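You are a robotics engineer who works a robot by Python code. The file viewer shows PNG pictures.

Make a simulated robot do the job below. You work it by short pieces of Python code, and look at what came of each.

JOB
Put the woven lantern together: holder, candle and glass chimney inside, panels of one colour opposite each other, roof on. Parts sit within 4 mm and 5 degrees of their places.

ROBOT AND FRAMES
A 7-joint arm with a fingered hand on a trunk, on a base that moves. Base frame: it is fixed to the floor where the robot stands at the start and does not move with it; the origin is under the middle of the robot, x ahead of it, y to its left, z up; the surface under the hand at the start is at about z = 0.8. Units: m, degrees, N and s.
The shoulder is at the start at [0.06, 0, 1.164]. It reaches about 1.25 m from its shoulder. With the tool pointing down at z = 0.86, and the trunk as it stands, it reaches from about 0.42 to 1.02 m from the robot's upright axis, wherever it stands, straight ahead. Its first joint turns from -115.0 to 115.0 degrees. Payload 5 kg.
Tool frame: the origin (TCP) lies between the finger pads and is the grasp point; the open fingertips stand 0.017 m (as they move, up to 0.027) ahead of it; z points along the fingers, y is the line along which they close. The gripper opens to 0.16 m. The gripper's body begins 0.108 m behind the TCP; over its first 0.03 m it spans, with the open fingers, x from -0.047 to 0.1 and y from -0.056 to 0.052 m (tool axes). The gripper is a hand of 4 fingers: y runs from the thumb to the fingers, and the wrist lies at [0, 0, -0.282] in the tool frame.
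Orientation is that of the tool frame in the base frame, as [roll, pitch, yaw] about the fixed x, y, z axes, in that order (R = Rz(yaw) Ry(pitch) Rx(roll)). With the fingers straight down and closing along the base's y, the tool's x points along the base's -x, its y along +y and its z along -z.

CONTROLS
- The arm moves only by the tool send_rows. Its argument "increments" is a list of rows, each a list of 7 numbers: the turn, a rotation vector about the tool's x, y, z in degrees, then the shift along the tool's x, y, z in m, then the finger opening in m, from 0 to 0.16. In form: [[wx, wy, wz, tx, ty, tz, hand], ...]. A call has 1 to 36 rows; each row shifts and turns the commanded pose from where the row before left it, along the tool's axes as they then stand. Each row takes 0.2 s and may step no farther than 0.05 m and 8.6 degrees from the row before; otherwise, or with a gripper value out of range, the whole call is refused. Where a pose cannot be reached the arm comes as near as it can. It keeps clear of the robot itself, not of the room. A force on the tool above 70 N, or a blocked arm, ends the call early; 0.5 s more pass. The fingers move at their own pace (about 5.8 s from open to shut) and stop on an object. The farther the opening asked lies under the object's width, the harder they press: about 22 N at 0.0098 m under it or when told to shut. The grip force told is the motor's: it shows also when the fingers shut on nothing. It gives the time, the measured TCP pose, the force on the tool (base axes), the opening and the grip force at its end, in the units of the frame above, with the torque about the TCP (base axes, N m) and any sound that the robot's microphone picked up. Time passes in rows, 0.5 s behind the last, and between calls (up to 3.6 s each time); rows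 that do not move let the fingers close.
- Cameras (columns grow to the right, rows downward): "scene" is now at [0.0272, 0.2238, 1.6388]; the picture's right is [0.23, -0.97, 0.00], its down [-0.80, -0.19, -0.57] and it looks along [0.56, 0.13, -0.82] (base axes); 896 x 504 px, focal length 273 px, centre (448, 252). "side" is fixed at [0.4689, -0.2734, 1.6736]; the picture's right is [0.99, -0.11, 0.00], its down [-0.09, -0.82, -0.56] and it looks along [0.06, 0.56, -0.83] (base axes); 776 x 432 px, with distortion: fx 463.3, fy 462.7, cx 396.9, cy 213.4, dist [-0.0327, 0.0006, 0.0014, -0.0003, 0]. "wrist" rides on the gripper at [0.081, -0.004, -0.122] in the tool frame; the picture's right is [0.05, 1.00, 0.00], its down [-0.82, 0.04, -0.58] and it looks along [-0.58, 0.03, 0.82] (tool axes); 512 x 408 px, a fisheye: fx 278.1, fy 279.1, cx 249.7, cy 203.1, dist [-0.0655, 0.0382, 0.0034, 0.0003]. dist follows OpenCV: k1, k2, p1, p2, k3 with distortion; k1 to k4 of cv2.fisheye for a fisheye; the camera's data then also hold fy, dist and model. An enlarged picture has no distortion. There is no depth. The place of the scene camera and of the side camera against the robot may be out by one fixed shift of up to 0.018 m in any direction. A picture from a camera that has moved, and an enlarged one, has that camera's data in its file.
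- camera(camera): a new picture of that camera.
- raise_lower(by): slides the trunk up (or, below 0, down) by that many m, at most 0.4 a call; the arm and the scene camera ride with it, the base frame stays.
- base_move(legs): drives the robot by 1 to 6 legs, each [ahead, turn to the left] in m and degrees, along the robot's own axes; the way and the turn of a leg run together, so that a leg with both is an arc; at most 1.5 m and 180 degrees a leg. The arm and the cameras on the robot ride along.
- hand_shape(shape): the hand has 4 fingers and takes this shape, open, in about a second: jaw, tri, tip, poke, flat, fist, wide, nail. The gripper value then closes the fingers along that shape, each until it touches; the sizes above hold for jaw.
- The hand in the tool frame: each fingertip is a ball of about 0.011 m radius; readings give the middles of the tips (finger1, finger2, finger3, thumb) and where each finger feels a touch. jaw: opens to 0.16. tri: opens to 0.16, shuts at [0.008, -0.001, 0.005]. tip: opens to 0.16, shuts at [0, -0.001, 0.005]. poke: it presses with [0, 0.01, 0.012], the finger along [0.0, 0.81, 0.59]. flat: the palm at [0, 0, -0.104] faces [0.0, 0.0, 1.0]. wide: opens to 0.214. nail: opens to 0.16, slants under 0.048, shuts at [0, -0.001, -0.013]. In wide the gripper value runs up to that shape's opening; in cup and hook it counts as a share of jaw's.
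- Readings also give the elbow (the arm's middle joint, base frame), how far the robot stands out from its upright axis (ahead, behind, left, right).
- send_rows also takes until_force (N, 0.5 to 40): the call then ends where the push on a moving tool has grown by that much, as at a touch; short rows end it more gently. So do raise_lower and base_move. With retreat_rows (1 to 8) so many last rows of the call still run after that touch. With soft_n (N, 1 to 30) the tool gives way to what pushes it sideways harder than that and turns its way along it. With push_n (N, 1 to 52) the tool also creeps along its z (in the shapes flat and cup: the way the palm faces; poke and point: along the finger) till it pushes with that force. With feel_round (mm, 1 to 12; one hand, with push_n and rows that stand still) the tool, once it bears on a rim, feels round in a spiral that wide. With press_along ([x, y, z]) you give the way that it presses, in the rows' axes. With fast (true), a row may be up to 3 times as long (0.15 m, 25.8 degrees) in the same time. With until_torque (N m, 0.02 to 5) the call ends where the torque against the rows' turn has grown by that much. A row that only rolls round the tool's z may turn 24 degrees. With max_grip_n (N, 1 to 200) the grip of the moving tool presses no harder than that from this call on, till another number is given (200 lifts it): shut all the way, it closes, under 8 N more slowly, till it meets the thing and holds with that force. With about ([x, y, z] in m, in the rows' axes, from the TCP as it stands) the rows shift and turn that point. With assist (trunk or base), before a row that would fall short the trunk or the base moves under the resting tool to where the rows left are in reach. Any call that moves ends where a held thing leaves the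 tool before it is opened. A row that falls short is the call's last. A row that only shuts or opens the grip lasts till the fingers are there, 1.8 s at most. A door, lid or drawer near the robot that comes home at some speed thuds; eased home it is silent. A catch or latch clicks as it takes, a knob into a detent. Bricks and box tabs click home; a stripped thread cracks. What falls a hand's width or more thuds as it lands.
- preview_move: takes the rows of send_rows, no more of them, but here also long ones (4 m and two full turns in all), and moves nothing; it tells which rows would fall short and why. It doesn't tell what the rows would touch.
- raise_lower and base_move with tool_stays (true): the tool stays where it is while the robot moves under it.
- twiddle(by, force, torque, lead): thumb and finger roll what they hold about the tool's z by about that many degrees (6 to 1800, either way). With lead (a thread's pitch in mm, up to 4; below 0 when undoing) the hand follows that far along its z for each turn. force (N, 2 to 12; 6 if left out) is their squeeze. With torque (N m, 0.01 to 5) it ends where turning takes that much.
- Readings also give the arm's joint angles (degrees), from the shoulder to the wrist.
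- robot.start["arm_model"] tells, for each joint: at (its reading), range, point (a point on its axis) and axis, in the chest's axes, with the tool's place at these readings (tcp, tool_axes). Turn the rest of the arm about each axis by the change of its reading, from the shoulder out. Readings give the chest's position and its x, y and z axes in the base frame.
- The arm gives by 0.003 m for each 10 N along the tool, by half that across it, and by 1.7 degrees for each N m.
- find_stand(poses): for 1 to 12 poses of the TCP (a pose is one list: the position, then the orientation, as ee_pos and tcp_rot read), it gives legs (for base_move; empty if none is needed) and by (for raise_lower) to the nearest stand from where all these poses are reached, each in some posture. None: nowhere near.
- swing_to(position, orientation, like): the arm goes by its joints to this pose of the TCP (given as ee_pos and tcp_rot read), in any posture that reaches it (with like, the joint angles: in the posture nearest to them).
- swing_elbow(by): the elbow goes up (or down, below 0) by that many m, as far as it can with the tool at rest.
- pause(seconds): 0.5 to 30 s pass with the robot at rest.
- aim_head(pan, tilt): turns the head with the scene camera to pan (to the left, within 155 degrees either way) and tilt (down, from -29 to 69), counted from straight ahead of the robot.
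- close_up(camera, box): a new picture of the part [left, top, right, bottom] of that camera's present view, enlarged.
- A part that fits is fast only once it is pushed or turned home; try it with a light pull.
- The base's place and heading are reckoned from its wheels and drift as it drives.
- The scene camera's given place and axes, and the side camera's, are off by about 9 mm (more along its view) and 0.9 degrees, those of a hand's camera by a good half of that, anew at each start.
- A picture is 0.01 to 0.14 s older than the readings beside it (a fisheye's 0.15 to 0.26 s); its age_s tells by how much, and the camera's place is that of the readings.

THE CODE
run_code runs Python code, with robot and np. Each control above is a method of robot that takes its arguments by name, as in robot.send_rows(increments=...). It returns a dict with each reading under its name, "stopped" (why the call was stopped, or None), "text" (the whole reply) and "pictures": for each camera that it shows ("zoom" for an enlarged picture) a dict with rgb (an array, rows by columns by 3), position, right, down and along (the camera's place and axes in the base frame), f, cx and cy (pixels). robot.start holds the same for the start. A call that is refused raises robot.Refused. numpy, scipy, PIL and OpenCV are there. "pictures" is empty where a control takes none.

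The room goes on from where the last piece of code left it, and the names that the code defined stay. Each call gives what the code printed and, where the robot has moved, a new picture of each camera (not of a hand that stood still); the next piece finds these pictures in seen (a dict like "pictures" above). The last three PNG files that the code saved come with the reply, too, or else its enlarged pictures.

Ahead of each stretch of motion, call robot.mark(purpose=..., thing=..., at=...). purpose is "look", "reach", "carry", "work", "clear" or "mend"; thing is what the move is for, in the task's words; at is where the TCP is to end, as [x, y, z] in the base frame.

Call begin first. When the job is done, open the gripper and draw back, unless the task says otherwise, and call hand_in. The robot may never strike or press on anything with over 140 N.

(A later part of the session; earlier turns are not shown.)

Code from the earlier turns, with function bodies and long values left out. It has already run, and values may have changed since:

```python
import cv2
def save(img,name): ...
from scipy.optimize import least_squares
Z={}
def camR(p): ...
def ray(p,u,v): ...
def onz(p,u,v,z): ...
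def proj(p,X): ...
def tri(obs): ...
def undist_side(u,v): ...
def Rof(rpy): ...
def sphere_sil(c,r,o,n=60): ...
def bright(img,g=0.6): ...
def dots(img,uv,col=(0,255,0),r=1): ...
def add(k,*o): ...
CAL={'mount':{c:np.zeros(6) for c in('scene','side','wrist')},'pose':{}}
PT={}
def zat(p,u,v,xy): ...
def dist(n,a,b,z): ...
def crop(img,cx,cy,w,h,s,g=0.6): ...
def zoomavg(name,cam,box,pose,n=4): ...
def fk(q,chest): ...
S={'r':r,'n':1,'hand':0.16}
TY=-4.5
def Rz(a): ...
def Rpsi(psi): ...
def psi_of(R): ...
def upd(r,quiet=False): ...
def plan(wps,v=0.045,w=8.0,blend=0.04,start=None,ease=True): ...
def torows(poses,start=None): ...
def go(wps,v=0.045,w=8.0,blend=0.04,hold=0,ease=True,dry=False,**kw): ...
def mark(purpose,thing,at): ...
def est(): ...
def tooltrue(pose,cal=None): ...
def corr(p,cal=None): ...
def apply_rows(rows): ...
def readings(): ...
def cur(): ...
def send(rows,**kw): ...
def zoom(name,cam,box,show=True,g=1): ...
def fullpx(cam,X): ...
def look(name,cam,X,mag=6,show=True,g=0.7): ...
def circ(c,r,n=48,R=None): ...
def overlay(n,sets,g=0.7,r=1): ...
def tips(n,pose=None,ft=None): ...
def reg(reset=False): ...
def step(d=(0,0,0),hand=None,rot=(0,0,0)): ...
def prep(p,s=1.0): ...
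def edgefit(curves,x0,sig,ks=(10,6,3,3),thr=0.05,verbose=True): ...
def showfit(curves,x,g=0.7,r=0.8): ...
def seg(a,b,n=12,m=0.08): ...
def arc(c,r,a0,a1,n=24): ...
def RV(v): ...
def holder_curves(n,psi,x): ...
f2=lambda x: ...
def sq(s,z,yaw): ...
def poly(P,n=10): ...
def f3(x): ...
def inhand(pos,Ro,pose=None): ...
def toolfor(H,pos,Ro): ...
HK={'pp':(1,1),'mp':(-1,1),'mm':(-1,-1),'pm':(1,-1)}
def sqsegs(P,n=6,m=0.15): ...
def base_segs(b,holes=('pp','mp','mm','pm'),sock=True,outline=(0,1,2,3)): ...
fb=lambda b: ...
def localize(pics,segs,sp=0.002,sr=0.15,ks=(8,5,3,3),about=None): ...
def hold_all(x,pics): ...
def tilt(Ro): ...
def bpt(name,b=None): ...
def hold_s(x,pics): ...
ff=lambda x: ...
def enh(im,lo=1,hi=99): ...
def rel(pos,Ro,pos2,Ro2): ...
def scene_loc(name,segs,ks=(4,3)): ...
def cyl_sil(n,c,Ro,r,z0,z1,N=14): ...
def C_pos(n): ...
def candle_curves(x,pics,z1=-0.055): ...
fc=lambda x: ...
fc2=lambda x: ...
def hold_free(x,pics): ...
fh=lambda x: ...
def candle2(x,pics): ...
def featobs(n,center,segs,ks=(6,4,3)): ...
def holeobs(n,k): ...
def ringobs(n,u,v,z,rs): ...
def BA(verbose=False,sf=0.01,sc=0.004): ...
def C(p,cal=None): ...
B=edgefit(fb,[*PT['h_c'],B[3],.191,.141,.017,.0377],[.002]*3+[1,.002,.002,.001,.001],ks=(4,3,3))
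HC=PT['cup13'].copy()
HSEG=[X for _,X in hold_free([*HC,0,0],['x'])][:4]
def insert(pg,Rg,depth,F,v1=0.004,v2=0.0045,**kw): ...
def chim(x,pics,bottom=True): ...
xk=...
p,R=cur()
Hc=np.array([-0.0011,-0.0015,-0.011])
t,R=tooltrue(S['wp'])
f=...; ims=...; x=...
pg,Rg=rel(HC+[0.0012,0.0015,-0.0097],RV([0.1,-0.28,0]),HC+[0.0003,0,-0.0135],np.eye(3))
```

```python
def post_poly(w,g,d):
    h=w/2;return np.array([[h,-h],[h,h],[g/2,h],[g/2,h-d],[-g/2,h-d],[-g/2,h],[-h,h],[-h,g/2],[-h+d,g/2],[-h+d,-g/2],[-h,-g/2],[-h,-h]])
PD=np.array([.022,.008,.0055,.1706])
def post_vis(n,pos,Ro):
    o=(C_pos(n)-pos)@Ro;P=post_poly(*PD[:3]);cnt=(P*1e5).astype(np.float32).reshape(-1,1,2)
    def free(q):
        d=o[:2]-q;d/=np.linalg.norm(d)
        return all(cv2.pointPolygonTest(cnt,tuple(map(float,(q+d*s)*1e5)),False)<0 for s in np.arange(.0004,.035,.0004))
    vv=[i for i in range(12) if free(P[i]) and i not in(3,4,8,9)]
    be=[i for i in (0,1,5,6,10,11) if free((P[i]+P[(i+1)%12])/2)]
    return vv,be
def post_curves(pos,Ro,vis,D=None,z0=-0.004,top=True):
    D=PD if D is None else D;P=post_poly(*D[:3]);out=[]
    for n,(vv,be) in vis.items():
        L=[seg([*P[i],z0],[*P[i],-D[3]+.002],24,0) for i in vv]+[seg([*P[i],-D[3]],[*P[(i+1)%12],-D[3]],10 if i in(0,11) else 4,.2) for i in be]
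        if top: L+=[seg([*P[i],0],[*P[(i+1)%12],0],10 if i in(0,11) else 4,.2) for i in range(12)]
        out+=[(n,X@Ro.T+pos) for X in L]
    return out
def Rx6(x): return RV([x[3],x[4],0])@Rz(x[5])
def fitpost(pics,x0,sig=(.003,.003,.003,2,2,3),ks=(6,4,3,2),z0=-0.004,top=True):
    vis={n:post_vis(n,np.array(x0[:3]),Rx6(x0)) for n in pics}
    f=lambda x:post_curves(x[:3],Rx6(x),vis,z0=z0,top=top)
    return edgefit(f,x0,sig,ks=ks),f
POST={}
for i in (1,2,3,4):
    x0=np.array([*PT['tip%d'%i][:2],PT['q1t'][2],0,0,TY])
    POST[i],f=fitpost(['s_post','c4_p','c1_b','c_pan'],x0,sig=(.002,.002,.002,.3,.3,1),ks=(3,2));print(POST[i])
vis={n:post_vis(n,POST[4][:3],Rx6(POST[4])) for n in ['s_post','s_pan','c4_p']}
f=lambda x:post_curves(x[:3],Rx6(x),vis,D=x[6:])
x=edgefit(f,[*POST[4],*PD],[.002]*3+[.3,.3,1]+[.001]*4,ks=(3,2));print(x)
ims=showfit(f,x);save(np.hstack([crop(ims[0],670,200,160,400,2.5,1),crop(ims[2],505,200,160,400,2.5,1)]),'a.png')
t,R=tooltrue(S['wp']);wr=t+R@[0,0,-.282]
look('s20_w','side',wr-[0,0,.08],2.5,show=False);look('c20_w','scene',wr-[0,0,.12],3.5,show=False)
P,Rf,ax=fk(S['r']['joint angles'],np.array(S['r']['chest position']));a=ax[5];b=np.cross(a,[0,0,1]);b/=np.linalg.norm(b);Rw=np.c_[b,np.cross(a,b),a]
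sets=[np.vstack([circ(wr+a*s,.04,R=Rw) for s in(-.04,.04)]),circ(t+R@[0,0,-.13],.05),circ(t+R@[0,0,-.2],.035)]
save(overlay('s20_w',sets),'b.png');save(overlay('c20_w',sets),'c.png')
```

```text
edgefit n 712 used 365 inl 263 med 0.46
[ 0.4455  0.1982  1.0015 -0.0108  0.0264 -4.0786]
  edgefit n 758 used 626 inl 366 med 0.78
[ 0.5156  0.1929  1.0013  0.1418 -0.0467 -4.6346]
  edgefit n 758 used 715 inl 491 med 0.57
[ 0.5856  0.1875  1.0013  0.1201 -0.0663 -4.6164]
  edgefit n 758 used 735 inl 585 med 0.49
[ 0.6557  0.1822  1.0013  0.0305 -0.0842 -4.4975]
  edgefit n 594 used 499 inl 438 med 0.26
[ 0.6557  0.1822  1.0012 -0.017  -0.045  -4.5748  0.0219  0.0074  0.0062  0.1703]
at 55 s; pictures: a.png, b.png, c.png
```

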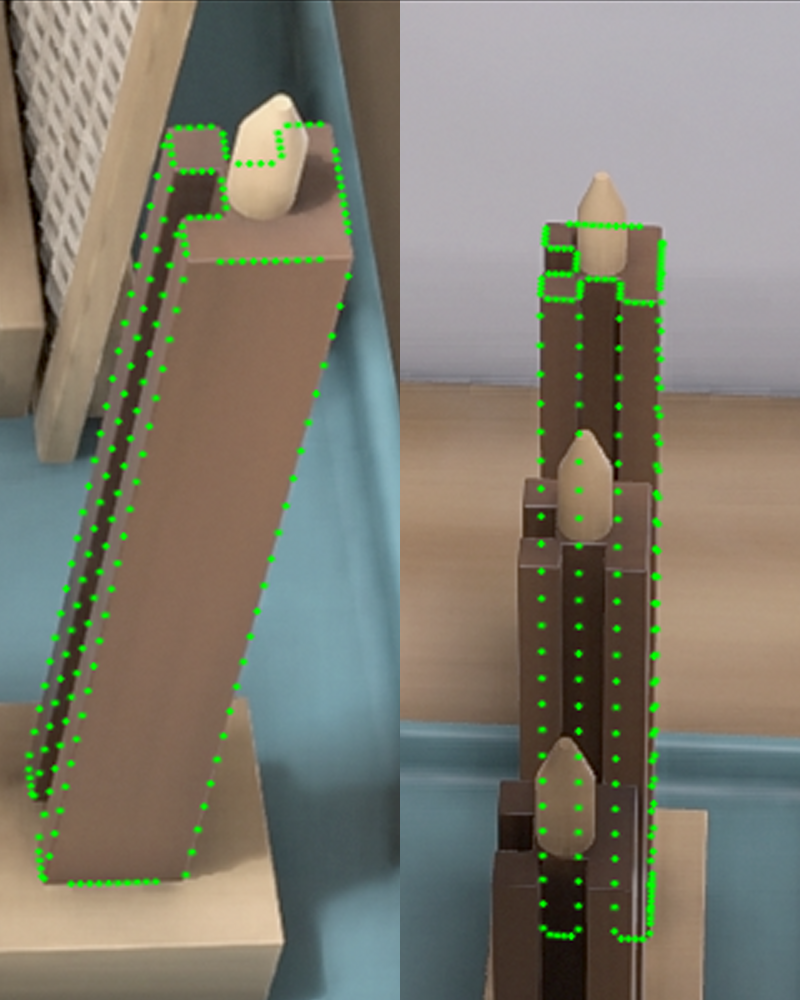

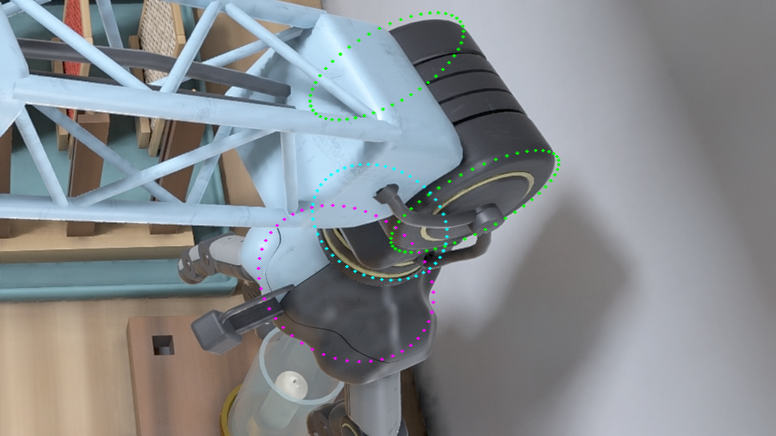

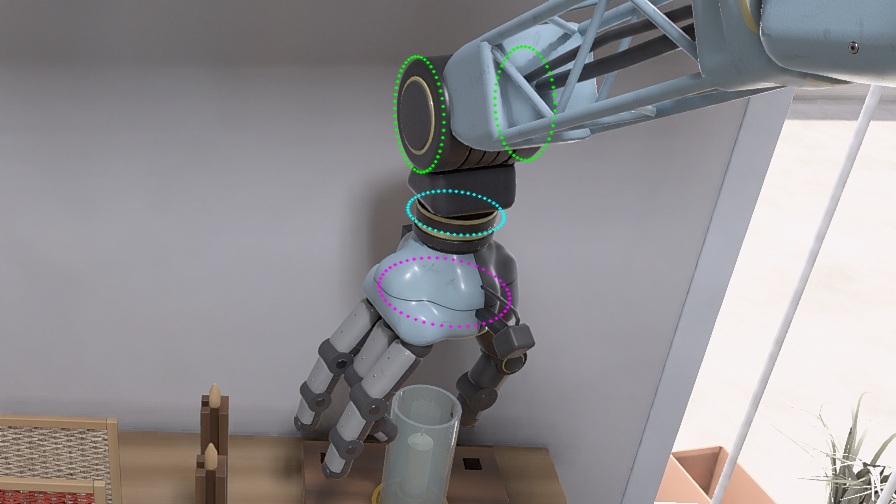

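```python
PD=np.array([.022,.0075,.0062,.1703])
def Rt(psi,tilt=0): return Rpsi(psi)@RV([0,-tilt,0])
def post_grasp(i,psi,tilt):
    R=Rt(POST[i][5]+psi,tilt);return POST[i][:3]-[0,0,.018]-R@[0,0,.005],R
p,R=cur()
mark('clear','glass chimney',p+[0,0,.1])
send([step(hand=0.072)])
pg,Rg=post_grasp(3,0,6)
mark('reach','post',pg)
go([(p+[0,0,0.045],),(p+[0,0,0.12],None,0.042),(pg+[0,0,.082],Rg),(pg,)],blend=0.035,v=0.035)
t,R=tooltrue(S['wp'])
look('w22_p','wrist',t-[0,0,.035],2.3,show=False)
x,f=fitpost(['w22_p'],POST[3],sig=(.003,.003,.003,.3,.3,.5),ks=(10,6,4,3,2));print(x,'in tool',(x[:3]-[0,0,.018]-t)@R)
save(cv2.resize(showfit(f,x)[0],None,fx=2,fy=2),'a.png');look('s22_c','side',HC+[0,0,.04],5.5)
```

```text
# 21 time: 56.6| ee_pos: [0.6985, 0.0006, 0.9469]| tcp_rot: [-179.9, -0.1, -165.0]| contact_force: [0.0, 0.9, 0.0]| mean force: [-0.15, -0.04, 0.12]| wrist_torque: [0.01, -0.03, -0.02]| opening: 0.0715| grip_force: 0.1| fingertips: [[0.0296, 0.1232, -0.0128], [0.0005, 0.0455, 0.0057], [-0.03, 0.1237, -0.0151], [-0.0007, -0.0486, 0.0042]]| joint angles: [22.5, 24.3, 29.1, 100.5, -13.7, 58.8, -93.4]| elbow: [0.2882, -0.0724, 1.4353]| joints allow a turn about the tool's z of: [290.0, -30.0]| robot x, y, heading: [-0.0007, 0.0024, 0.1]| chest position: [-0.0004, -0.0009, 0.9955] | stopped None | psi 15.08
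  cmd [ 0.698  -0.0003  0.9486] psi 15.08 read-cmd mm [[0.5, 0.9, -1.7], [-0.0, -0.9, 1.1], [-0.4, 1.0, -0.5]] rot [[0.05, -0.02, -0.08], [0.04, -0.01, -0.07], [-0.08, -0.06, 0.04]]
# 22 time: 59.9| ee_pos: [0.5852, 0.1884, 0.9874]| tcp_rot: [-179.8, 5.8, 175.5]| contact_force: [0.7, -0.5, 0.1]| wrist_torque: [-0.02, -0.01, 0.01]| opening: 0.0419| grip_force: 0.0| fingertips: [[0.0297, 0.1244, -0.0148], [-0.0001, 0.032, 0.0064], [-0.0299, 0.1257, -0.0154], [-0.0001, -0.0342, 0.0046]]| joint angles: [8.7, 10.7, 33.3, 113.6, -10.9, 52.9, -55.4]| elbow: [0.1886, 0.0026, 1.4787]| joints allow a turn about the tool's z of: [230.0, -120.0]| robot x, y, heading: [-0.0007, 0.0024, 0.1]| chest position: [-0.0007, -0.0009, 0.9955] | stopped None | psi -4.62
  cmd [0.5851 0.1875 0.9882] psi -4.62 read-cmd mm [[0.1, 0.9, -0.8], [-0.8, 0.6, 0.2], [-1.6, 2.5, -0.8]] rot [[-0.18, 0.22, 0.1], [-0.08, 0.28, 0.14], [-0.18, 0.2, 0.17]]
  edgefit n 164 used 152 inl 119 med 0.5
[ 0.5855  0.1872  1.0004 -0.0053 -0.9531 -4.3726] in tool [-0.0008 -0.0013  0.0056]
at 60 s; pictures: scene, wrist, side, a.png, s22_c.png
```

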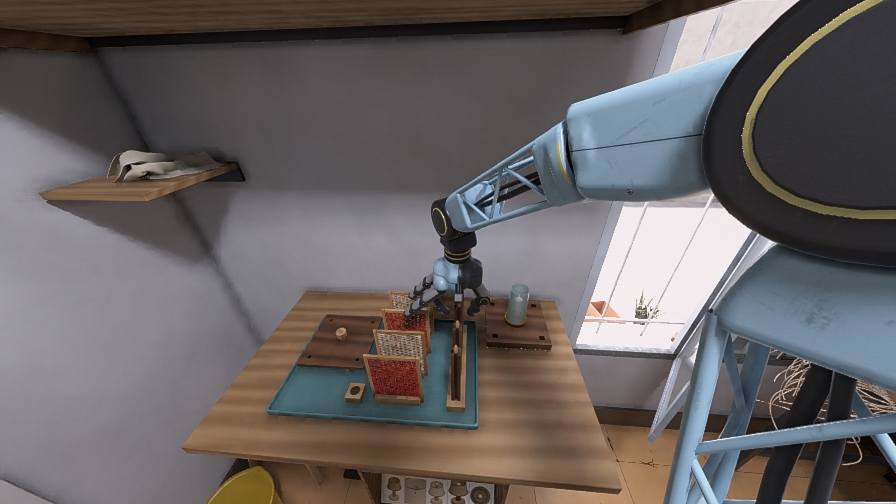

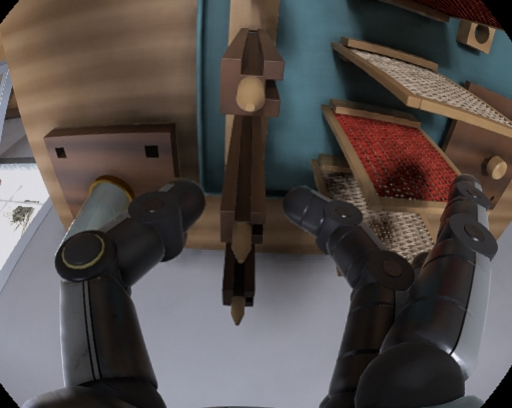

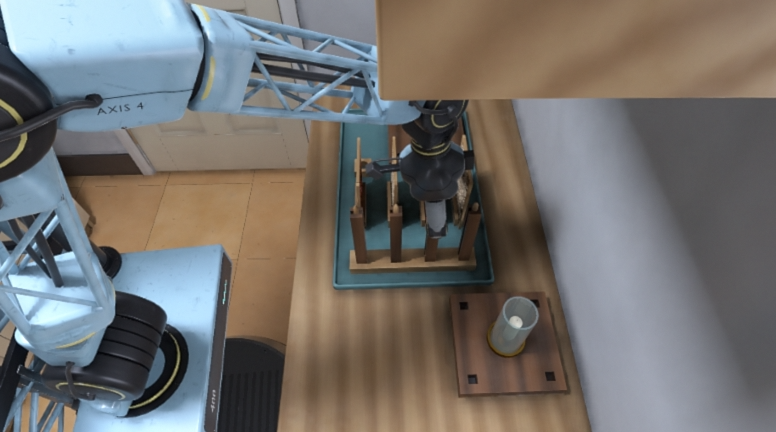

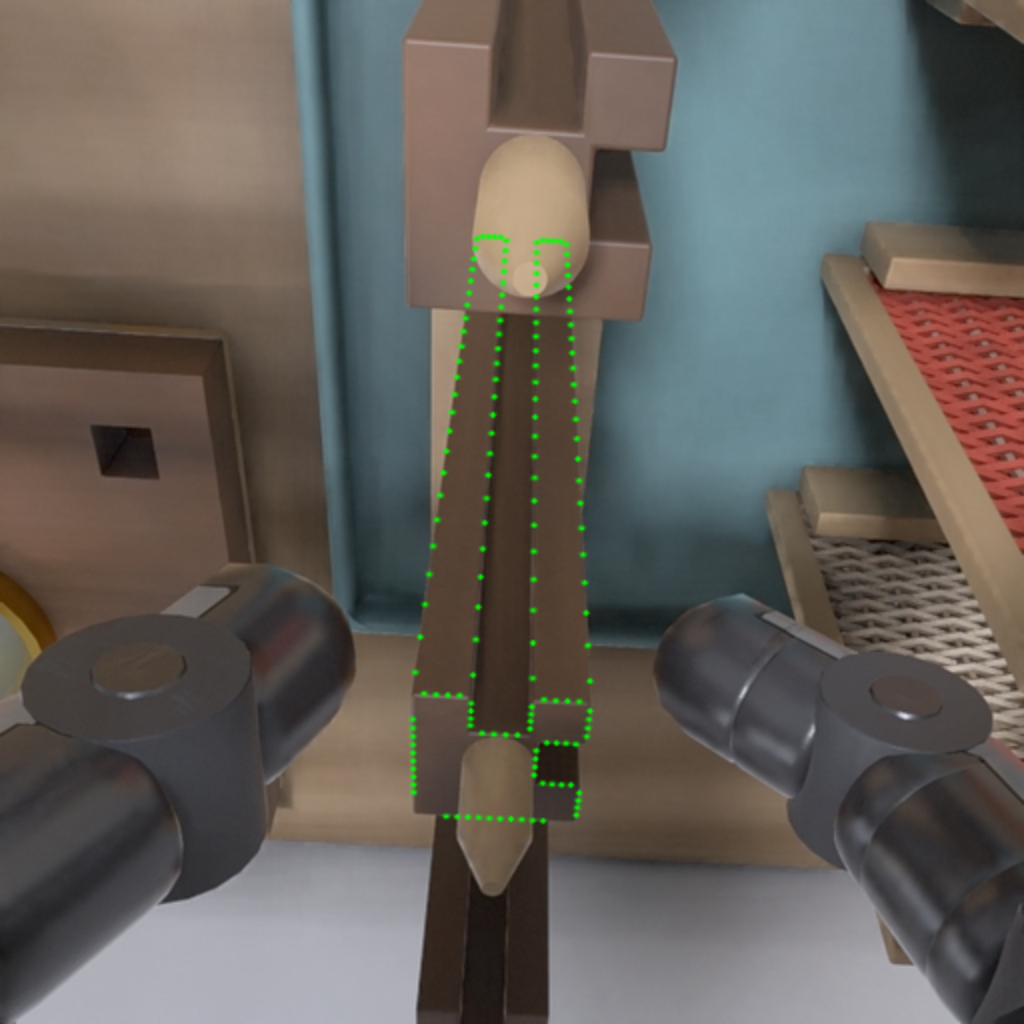

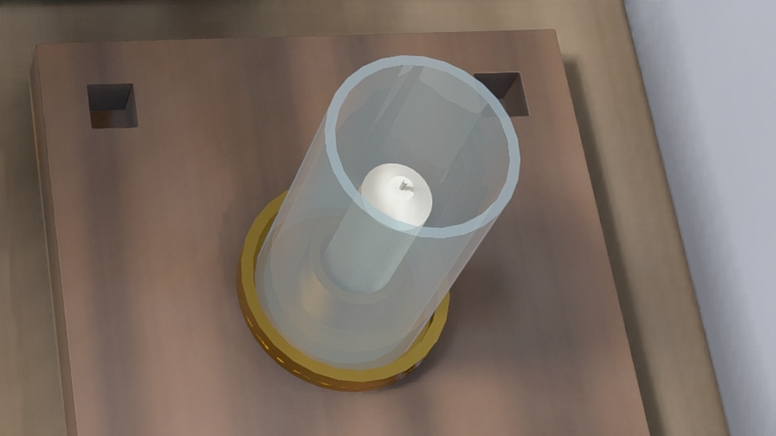

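```python
look('w22_q','wrist',POST[2][:3],4,show=False)
f=lambda x:post_curves(x[:3],Rx6(x),{'w22_q':([],[])},D=x[6:])
x=edgefit(f,[*(POST[2][:3]+x[:3]-POST[3][:3]),*POST[2][3:],*PD],[.002]*3+[.3,.3,1]+[1e-6,.001,.001,.001],ks=(10,6,4,3,2));print(x)
send([[0,0,0,-0.0008,-0.0006,0,0.032],[0,0,0,0,0,0,0.003]])
if S['r']['grip_force']>6:
    p,R=cur()
    mark('carry','post',bpt('h_pm')+[0,0,.157])
    go([(p+[0,0,0.065],)],v=0.018)
    t,R=tooltrue(S['wp'])
    look('w24_p','wrist',t-[0,0,.035],2.3);look('s24_p','side',t-[0,0,.12],6);look('w24_t','wrist',t-[0,0,.17],6)
```

```text
edgefit n 60 used 60 inl 57 med 0.21
[ 0.5149  0.1926  1.001   0.1656  1.9163 -4.2853  0.022   0.0077  0.006   0.1703]
# 23 time: 62.0| ee_pos: [0.586, 0.1873, 0.9881]| tcp_rot: [-179.9, 5.8, 175.6]| contact_force: [-0.4, -0.3, 0.1]| wrist_torque: [0.05, 0.01, -0.02]| opening: 0.0181| grip_force: 22.0| fingertips: [[0.03, 0.1109, -0.0042], [0.0005, 0.0172, 0.0054], [-0.0298, 0.1123, -0.0047], [0.0006, -0.022, 0.0027]]| touch: [-, [0.0, 0.0099, 0.0066], -, [0.0, -0.0119, 0.0031]]| joint angles: [8.8, 10.6, 33.3, 113.6, -10.8, 52.9, -55.6]| elbow: [0.1891, 0.005, 1.4799]| joints allow a turn about the tool's z of: [230.0, -120.0]| robot x, y, heading: [-0.0007, 0.0024, 0.1]| chest position: [-0.0004, -0.0008, 0.9955] | stopped None | psi -4.62
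  cmd [0.5858 0.1868 0.9883] psi -4.62 read-cmd mm [[0.2, 0.5, -0.2], [-1.1, 0.8, 1.0], [-1.7, 2.3, -0.5]] rot [[-0.08, 0.21, 0.21], [-0.04, 0.23, 0.18], [-0.05, 0.14, 0.17]]
# 24 time: 63.6| ee_pos: [0.5851, 0.1873, 1.0515]| tcp_rot: [-180.0, 5.9, 175.6]| contact_force: [0.7, -0.8, -0.6]| wrist_torque: [0.02, -0.02, -0.03]| opening: 0.0174| grip_force: 21.8| fingertips: [[0.0302, 0.098, 0.0044], [0.0005, 0.0172, 0.0054], [-0.0305, 0.1076, -0.0019], [0.0004, -0.0214, 0.0031]]| touch: [-, [-0.0006, 0.0096, 0.0056], -, [0.0, -0.0122, 0.0037]]| joint angles: [9.8, 7.1, 33.4, 108.7, -7.7, 60.4, -58.8]| elbow: [0.1589, 0.0049, 1.4846]| joints allow a turn about the tool's z of: [230.0, -110.0]| robot x, y, heading: [-0.0007, 0.0024, 0.1]| chest position: [-0.0005, -0.0009, 0.9955] | stopped None | psi -4.62
  cmd [0.5858 0.1868 1.0533] psi -4.62 read-cmd mm [[-0.7, 0.5, -1.8], [-0.8, -0.8, 0.4], [-0.5, 0.3, 0.0]] rot [[0.01, 0.1, 0.22], [-0.05, 0.14, 0.15], [-0.15, 0.0, 0.11]]
at 64 s; pictures: scene, wrist, side, w24_p.png, s24_p.png, w24_t.png
```

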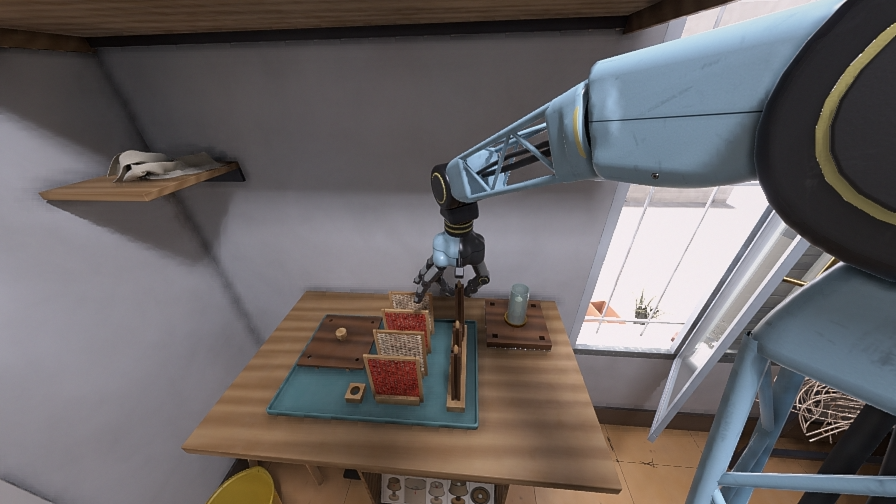

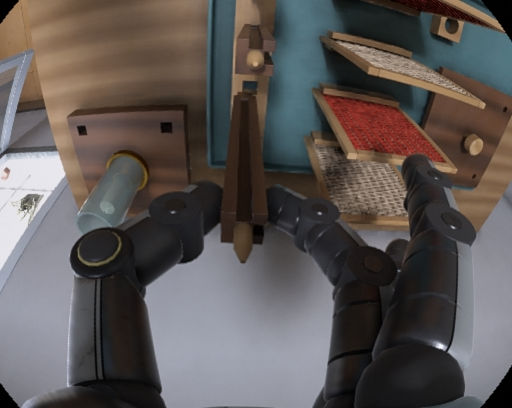

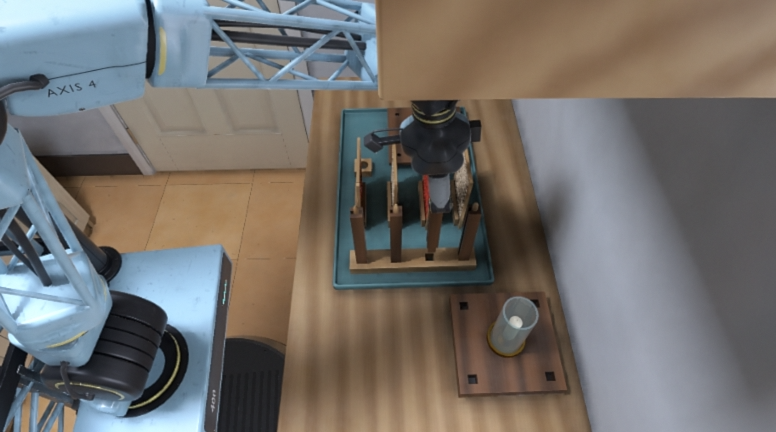

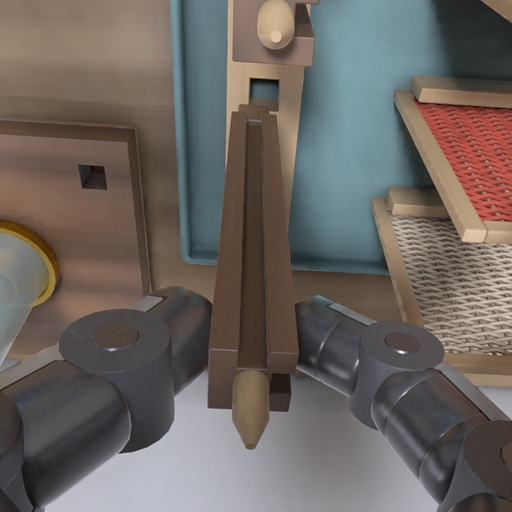

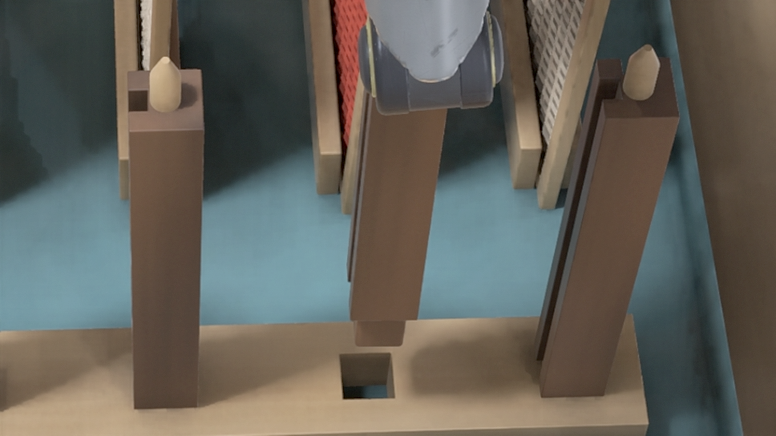

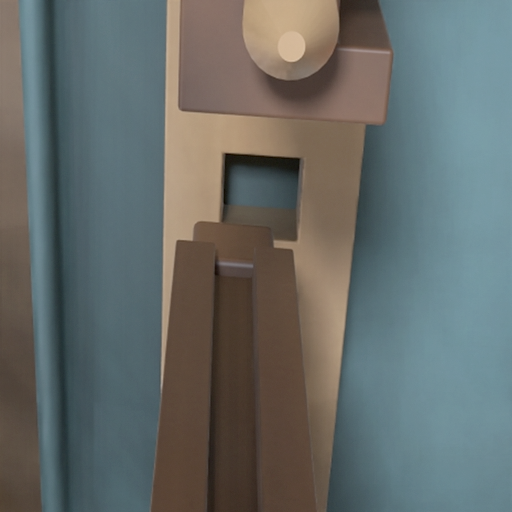

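```python
TD=np.array([.0155,.022])
def tenon_curves(pos,Ro,sides,D=None):
    D=TD if D is None else D;P=sq(D[0],-PD[3]-D[1],0);out=[]
    for n,(fs,vs) in sides.items():
        out+=[(n,seg(P[i],P[(i+1)%4],10,.2)@Ro.T+pos) for i in fs]+[(n,seg(P[i]+[0,0,.003],P[i]+[0,0,.010],4,0)@Ro.T+pos) for i in vs]
    return out
def tenon_vis(n,pos,Ro):
    o=(C_pos(n)-pos)@Ro;N=[(0,1),(-1,0),(0,-1),(1,0)]
    fs=[i for i in range(4) if o[:2]@N[i]>TD[0]/2];vs=[i for i in range(4) if (i in fs)!=((i-1)%4 in fs)]
    return [i for i in fs if o[:2]@N[i]>0.2*(o[2]+.19)],vs
def fitheld(pics,x0,sig=(.003,.003,.003,3,3,3),ks=(10,6,4,3,2),tops=(),D=False):
    x0=np.array(x0,float);vis={n:post_vis(n,x0[:3],Rx6(x0)) for n in pics};tv={n:tenon_vis(n,x0[:3],Rx6(x0)) for n in pics}
    def f(x):
        out=[]
        for n in pics: out+=post_curves(x[:3],Rx6(x),{n:vis[n]},z0=-0.004 if n in tops else -0.085,top=n in tops)
        return out+tenon_curves(x[:3],Rx6(x),tv,x[6:] if D else None)
    return edgefit(f,[*x0,*(TD if D else [])],[*sig,*([.001,.002] if D else [])],ks=ks),f
def guess_tilt(x0,n,uv,local):
    x=np.array(x0,float)
    def r(a): x[3:5]=a;return np.r_[proj(C(n),x[:3]+Rx6(x)@local)-uv,.1*a]
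    x[3:5]=least_squares(r,x[3:5].copy()).x;return x
PD=np.array([.022,.0076,.0061,.1703])
t,R=tooltrue(S['wp'])
x0=guess_tilt([*(t+R@[0,-.001,.0056]+[0,0,.018]),0,0,TY],'w24_t',(235,245),[-.011,0,-PD[3]])
x,f=fitheld(['w24_p','w24_t'],x0,tops=['w24_p']);print(x)
x2,f2=fitheld(['s24_p'],x,sig=(.002,.002,.002,1,1,1),D=True);print(x2)
x3,f3=fitheld(['w24_p','w24_t','s24_p'],x,tops=['w24_p'],D=True,ks=(4,3,2));print(x3)
ims=showfit(f3,x3);save(np.hstack(ims[:2]),'a.png');save(ims[2],'b.png')
```

```text
edgefit n 304 used 302 inl 264 med 0.28
[ 0.5863  0.1856  1.0659 -1.2587  0.0297 -6.1763]
  edgefit n 156 used 156 inl 115 med 0.55
[  0.5837   0.1761   1.0836  -1.2208   0.1177 -10.1898   0.0157   0.0213]
  edgefit n 460 used 456 inl 380 med 0.42
[ 0.5856  0.1856  1.0667 -1.266  -0.0728 -6.5073  0.0156  0.0214]
at 64 s; pictures: a.png, b.png
```

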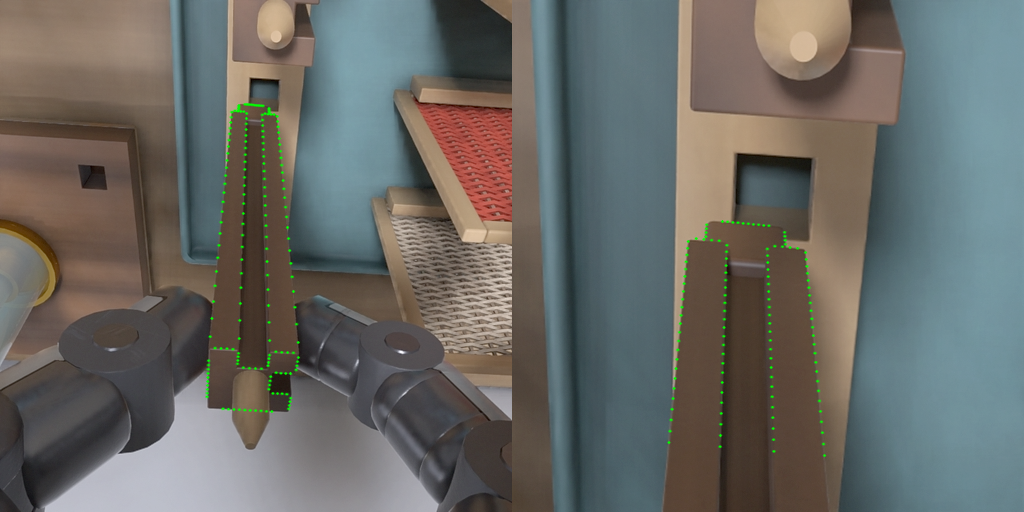

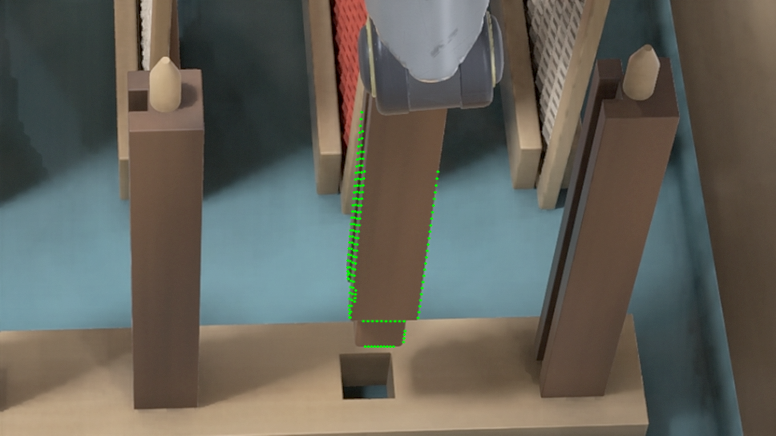

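```python
TD=np.array([.0158,.0215])
def tb(x,y,z): return np.r_[(B[:3]+Rz(B[3])@[x,y,0])[:2],z]
PL=PD[3]+TD[1]
Hp=inhand(x3[:3],Rx6(x3))
def post_goal(k,yaw,h): return bpt('h_'+k)+[0,0,PL+h],Rz(B[3]+yaw)
pg,Rg=toolfor(Hp,*post_goal('pm',0,.007))
z=cur()[0][2]
go([(tb(-.115,.02,z),Rg),(tb(-.04,-.09,z),),([*pg[:2],z-.005],),(pg,)],blend=0.05,v=0.03)
def x_from(pos,Ro):
    z=Ro[:,2];ax=np.cross([0,0,1],z);tl=np.degrees(ax/np.linalg.norm(ax)*np.arccos(z[2]))[:2];M=RV([*tl,0]).T@Ro
    return np.array([*pos,*tl,np.degrees(np.arctan2(M[1,0],M[0,0]))])
def measure_post(k,holes,cams='wsc'):
    n=S['n'];hp=bpt('h_'+k)
    for q in holes: look(f'w{n}_{q}','wrist',bpt('h_'+q),6,show=False)
    localize([f'w{n}_{q}' for q in holes],base_segs(B,holes=holes,sock=False),ks=(14,8,5,3,2))
    t,R=tooltrue(S['wp'])
    look(f'w{n}_p','wrist',t-[0,0,.035],2.3,show=False);look(f's{n}_p','side',hp+[0,0,.02],6,show=False);look(f'c{n}_p','scene',(hp+B[:3])/2+[0,0,.03],6,show=False)
    scene_loc(f'c{n}_p',base_segs(B,holes=[q for q in HK if q not in DONE],sock=False))
    xw,f=fitheld([f'w{n}_p',f'w{n}_{k}'],x_from(t+R@Hp[0],R@Hp[1]),tops=[f'w{n}_p'])
    ft=lambda x:(x[:3]+Rx6(x)@[0,0,-PL]-hp)*1000
    print('wrist',xw,'foot',ft(xw))
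    pics=[f'w{n}_p',f'w{n}_{k}']+[f'{c}{n}_p' for c in cams[1:]]
    xa,f=fitheld(pics,xw,tops=[f'w{n}_p'],ks=(4,3,2));print('all',xa,'foot',ft(xa))
    ims=showfit(lambda x:f(x)+[(m,X) for m in pics for X in base_segs(B,holes=[k],sock=False)],xa)
    out=[];raw=[]
    for m,im in list(zip(pics,ims))[1:]:
        u,v=proj(C(m),hp+[0,0,.012]);s={'w':2.5,'s':3.2,'c':4}[m[0]];out.append(crop(im,u,v,400/s,400/s,s,1));raw.append(crop(Z[m]['rgb'],u,v,400/s,400/s,s,.55))
    save(np.vstack([np.hstack(out),np.hstack(raw)]),'a.png');save(ims[0],'b.png')
    return xa
DONE=[]
xa=measure_post('pm',['pm','mm'])
```

```text
# 25 time: 67.3| ee_pos: [0.7639, -0.0765, 1.0127]| tcp_rot: [179.1, 5.8, 177.5]| contact_force: [0.2, -1.0, -1.0]| wrist_torque: [-0.02, 0.0, 0.01]| opening: 0.0177| grip_force: 21.9| fingertips: [[0.0302, 0.098, 0.0044], [0.0005, 0.0172, 0.0054], [-0.0305, 0.1076, -0.0019], [0.0004, -0.0214, 0.0031]]| touch: [-, [0.0004, 0.0097, 0.006], -, [-0.0003, -0.0122, 0.0038]]| joint angles: [20.8, 24.8, 19.3, 89.3, -7.9, 61.5, -87.6]| elbow: [0.2952, -0.0742, 1.4338]| joints allow a turn about the tool's z of: [280.0, -30.0]| robot x, y, heading: [-0.0007, 0.0024, 0.1]| chest position: [-0.0005, -0.0009, 0.9955] | stopped None | psi -2.41
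  cmd [ 0.7653 -0.076   1.0139] psi -2.41 read-cmd mm [[-1.4, -0.5, -1.2], [0.2, -1.2, -0.5], [-0.5, -0.2, -2.0]] rot [[-0.29, -0.04, 0.0], [-0.25, -0.07, -0.08], [-0.28, -0.05, -0.09]]
  edgefit n 288 used 41 inl 36 med 0.18
  loc wrist25 [ 1.849  -0.3173  0.7127] [-0.0014 -0.0024  0.1962]
  edgefit n 192 used 188 inl 175 med 0.25
  loc scene25 [ 1.0797 -0.0405  0.0966] [-0.0189  0.0739 -0.0066]
  edgefit n 304 used 300 inl 240 med 0.3
wrist [ 0.7677 -0.0781  1.0266 -0.5402  0.0262 -3.6601] foot [ 1.8678 -2.6317  6.064 ]
  edgefit n 682 used 679 inl 569 med 0.27
all [ 0.7676 -0.0781  1.0267 -0.5195  0.0061 -3.8136] foot [ 1.8454 -2.5569  6.1254]
at 67 s; pictures: scene, wrist, side, a.png, b.png
```

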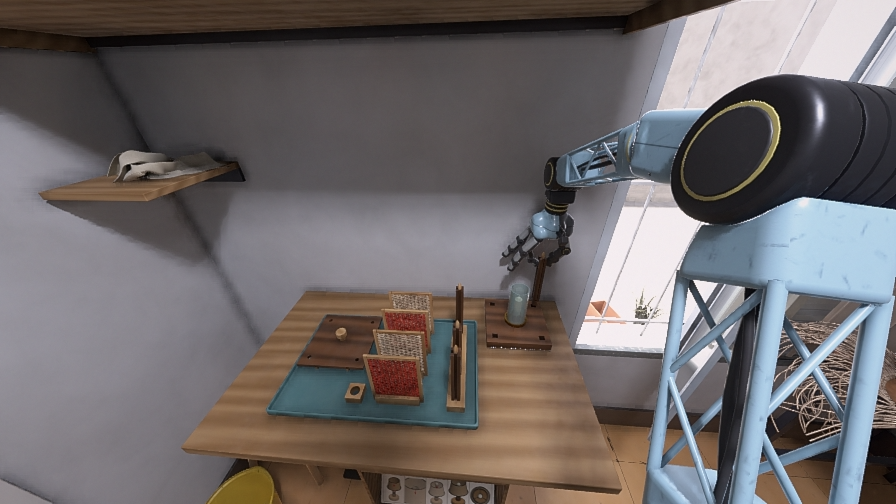

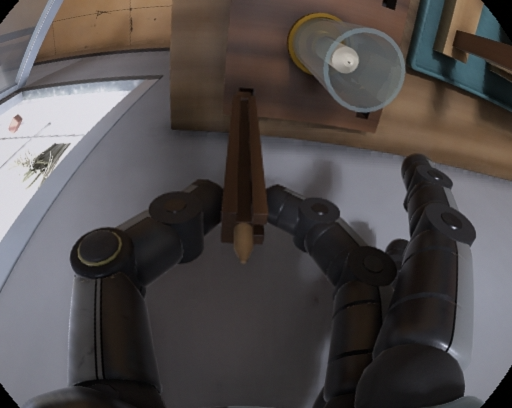

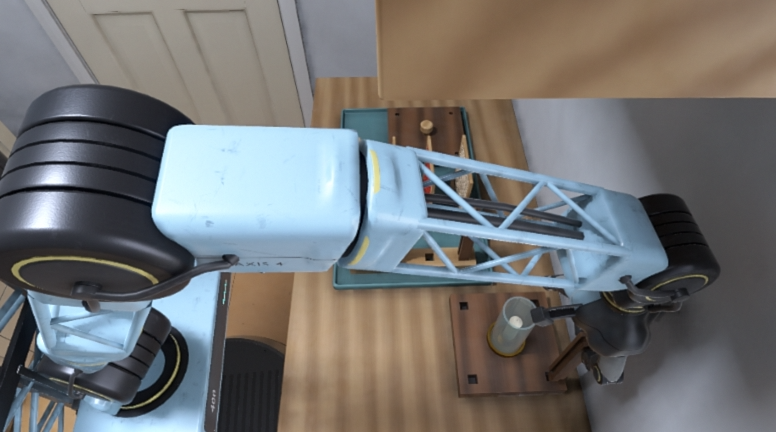

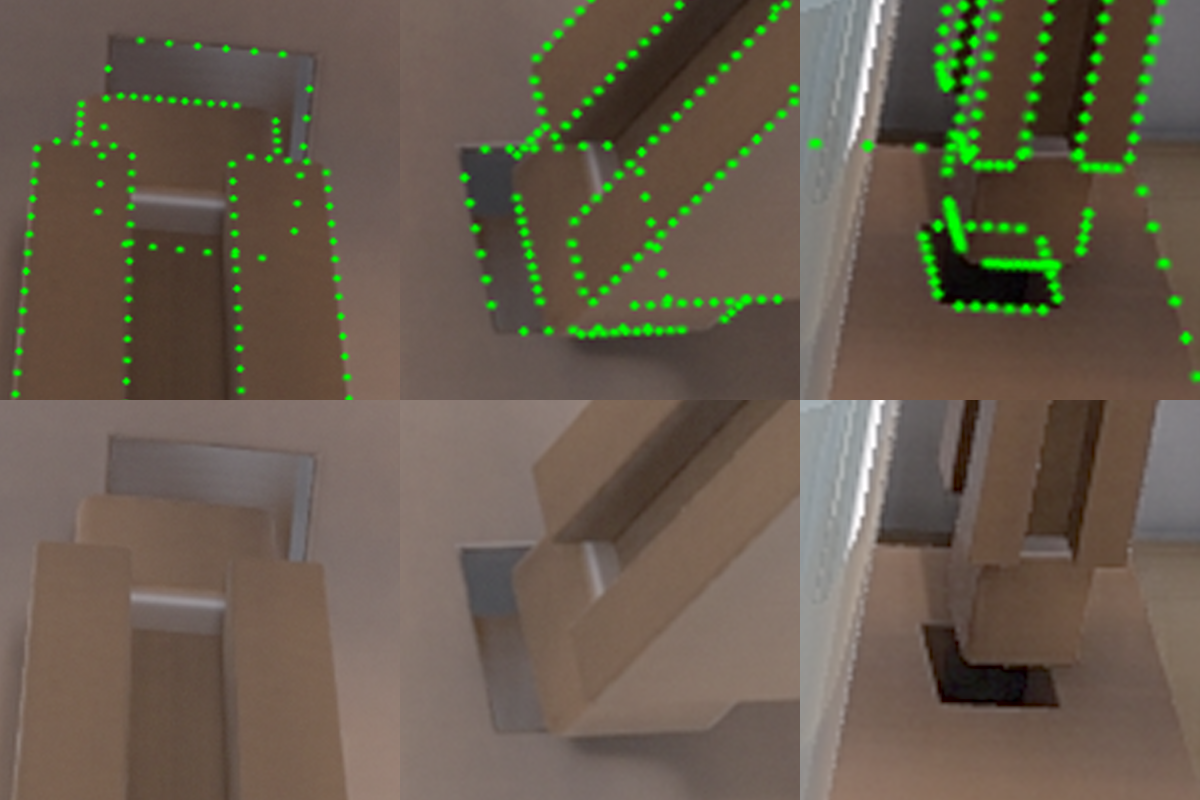

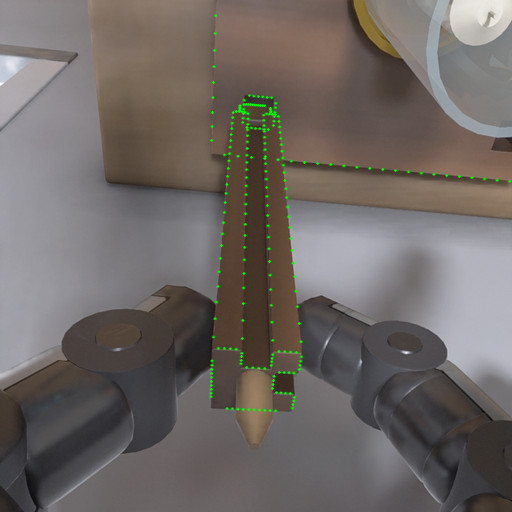

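```python
Hp=inhand(xa[:3],Rx6(xa))
pg,Rg=rel(xa[:3],Rx6(xa),*post_goal('pm',0,.0028))
go([(pg,Rg)],v=0.003,ease=False)
xa=measure_post('pm',['pm','mp'])
```

```text
# 26 time: 68.0| ee_pos: [0.7649, -0.075, 1.0081]| tcp_rot: [178.0, 5.8, 176.8]| contact_force: [0.2, -0.7, -0.6]| wrist_torque: [0.05, 0.0, 0.05]| opening: 0.0177| grip_force: 21.9| fingertips: [[0.0302, 0.098, 0.0044], [0.0005, 0.0172, 0.0054], [-0.0305, 0.1076, -0.0019], [0.0004, -0.0214, 0.0031]]| touch: [-, [0.0001, 0.0102, 0.0061], -, [0.0005, -0.0128, 0.0042]]| joint angles: [21.2, 24.8, 19.5, 89.7, -7.0, 61.1, -87.7]| elbow: [0.2948, -0.0769, 1.432]| joints allow a turn about the tool's z of: [280.0, -30.0]| robot x, y, heading: [-0.0007, 0.0024, 0.1]| chest position: [-0.0004, -0.0011, 0.9955] | stopped None | psi -3.06
  cmd [ 0.7634 -0.075   1.0106] psi -3.06 read-cmd mm [[1.5, 0.0, -2.5], [0.9, -0.6, 0.1], [0.8, -1.1, -1.9]] rot [[0.28, -0.09, 0.06], [0.15, -0.1, 0.14], [0.07, -0.1, -0.06]]
  edgefit n 288 used 67 inl 61 med 0.19
  loc wrist26 [ 1.0909 -0.4067  0.3128] [-0.7256  0.0093  0.4947]
  edgefit n 192 used 185 inl 165 med 0.25
  loc scene26 [1.0758 0.0224 0.2072] [-0.012   0.0698  0.0042]
  edgefit n 304 used 301 inl 256 med 0.31
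wrist [ 0.7661 -0.0771  1.0233 -0.3177 -0.1465 -4.0014] foot [ 0.8053 -0.9099  2.7897]
  edgefit n 682 used 629 inl 349 med 0.8
all [ 0.7682 -0.0771  1.0212 -0.2902  0.2903 -4.5496] foot [ 1.4297 -0.8364  0.691 ]
at 68 s; pictures: scene, wrist, side, a.png, b.png
```

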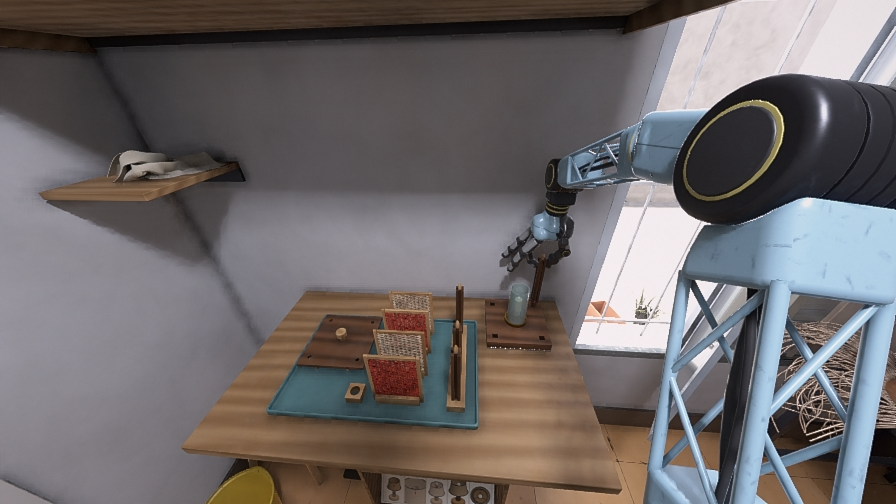

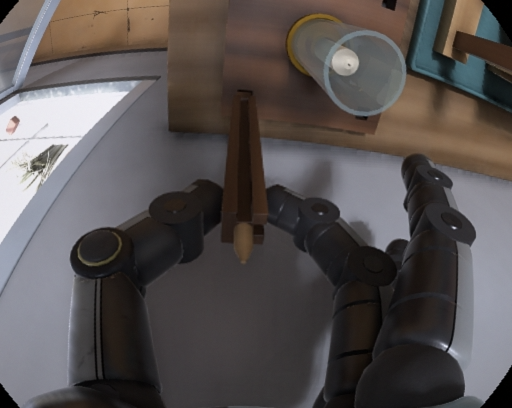

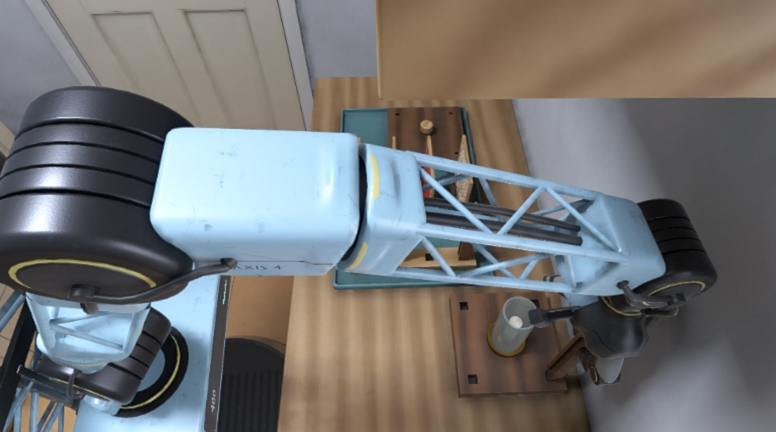

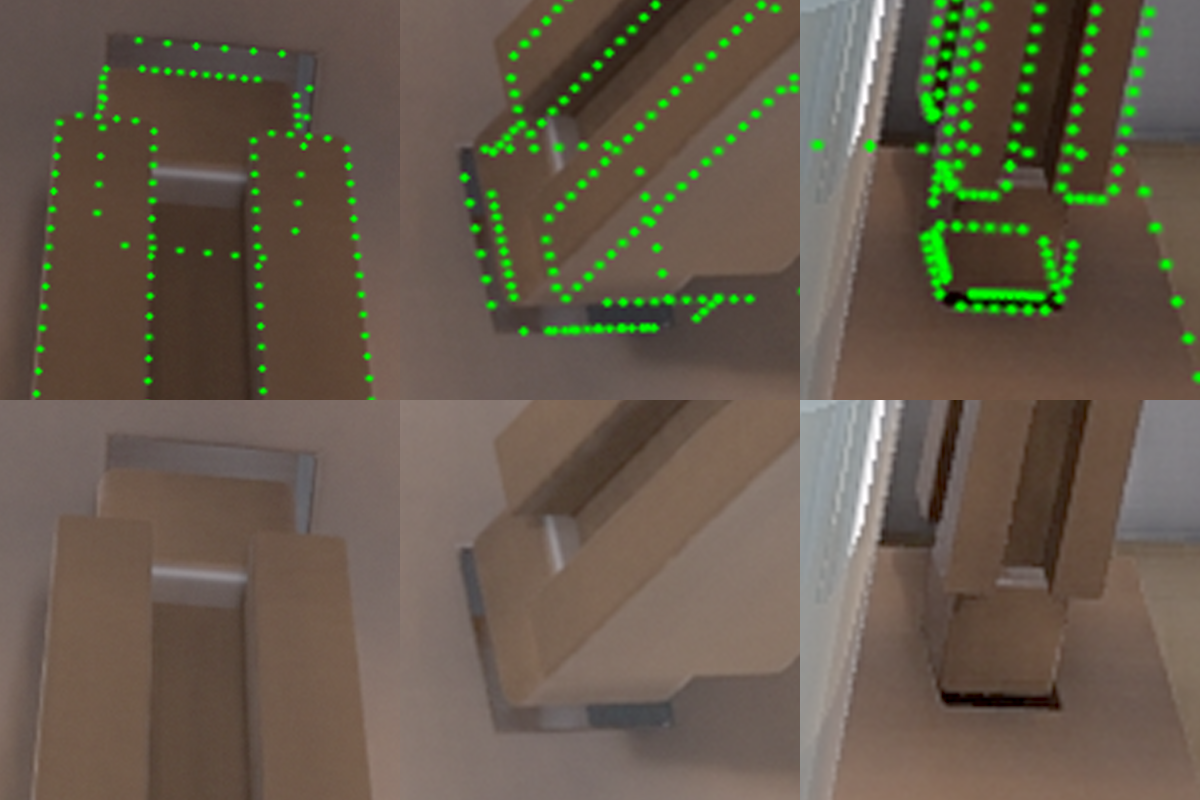

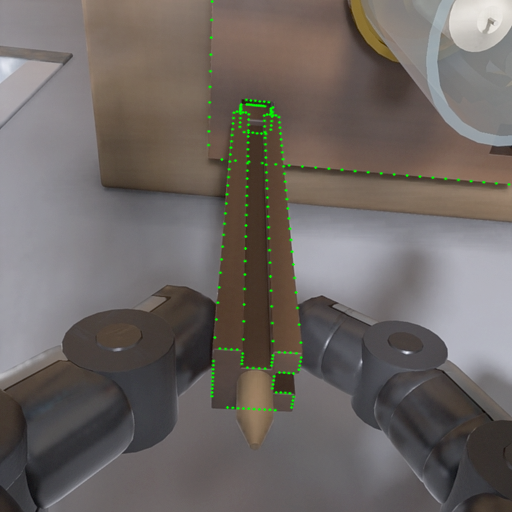

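```python
CAL['pose'].pop(S['wp'],None)
xa=measure_post('pm',['pm','mp'])
```

```text
edgefit n 288 used 66 inl 59 med 0.17
  loc wrist26 [ 1.1077 -0.5376  0.2341] [-0.6851  0.0065  0.5039]
  edgefit n 192 used 185 inl 171 med 0.26
  loc scene26 [1.0632 0.0514 0.2826] [-0.0133  0.072   0.0055]
  edgefit n 304 used 302 inl 257 med 0.3
wrist [ 0.7661 -0.0772  1.0232 -0.2797 -0.1465 -4.0081] foot [ 0.8204 -0.9199  2.7072]
  edgefit n 682 used 622 inl 344 med 0.81
all [ 0.7681 -0.0773  1.0212 -0.2467  0.2707 -4.6705] foot [ 1.4241 -0.8654  0.7123]
at 68 s; pictures: a.png, b.png
```

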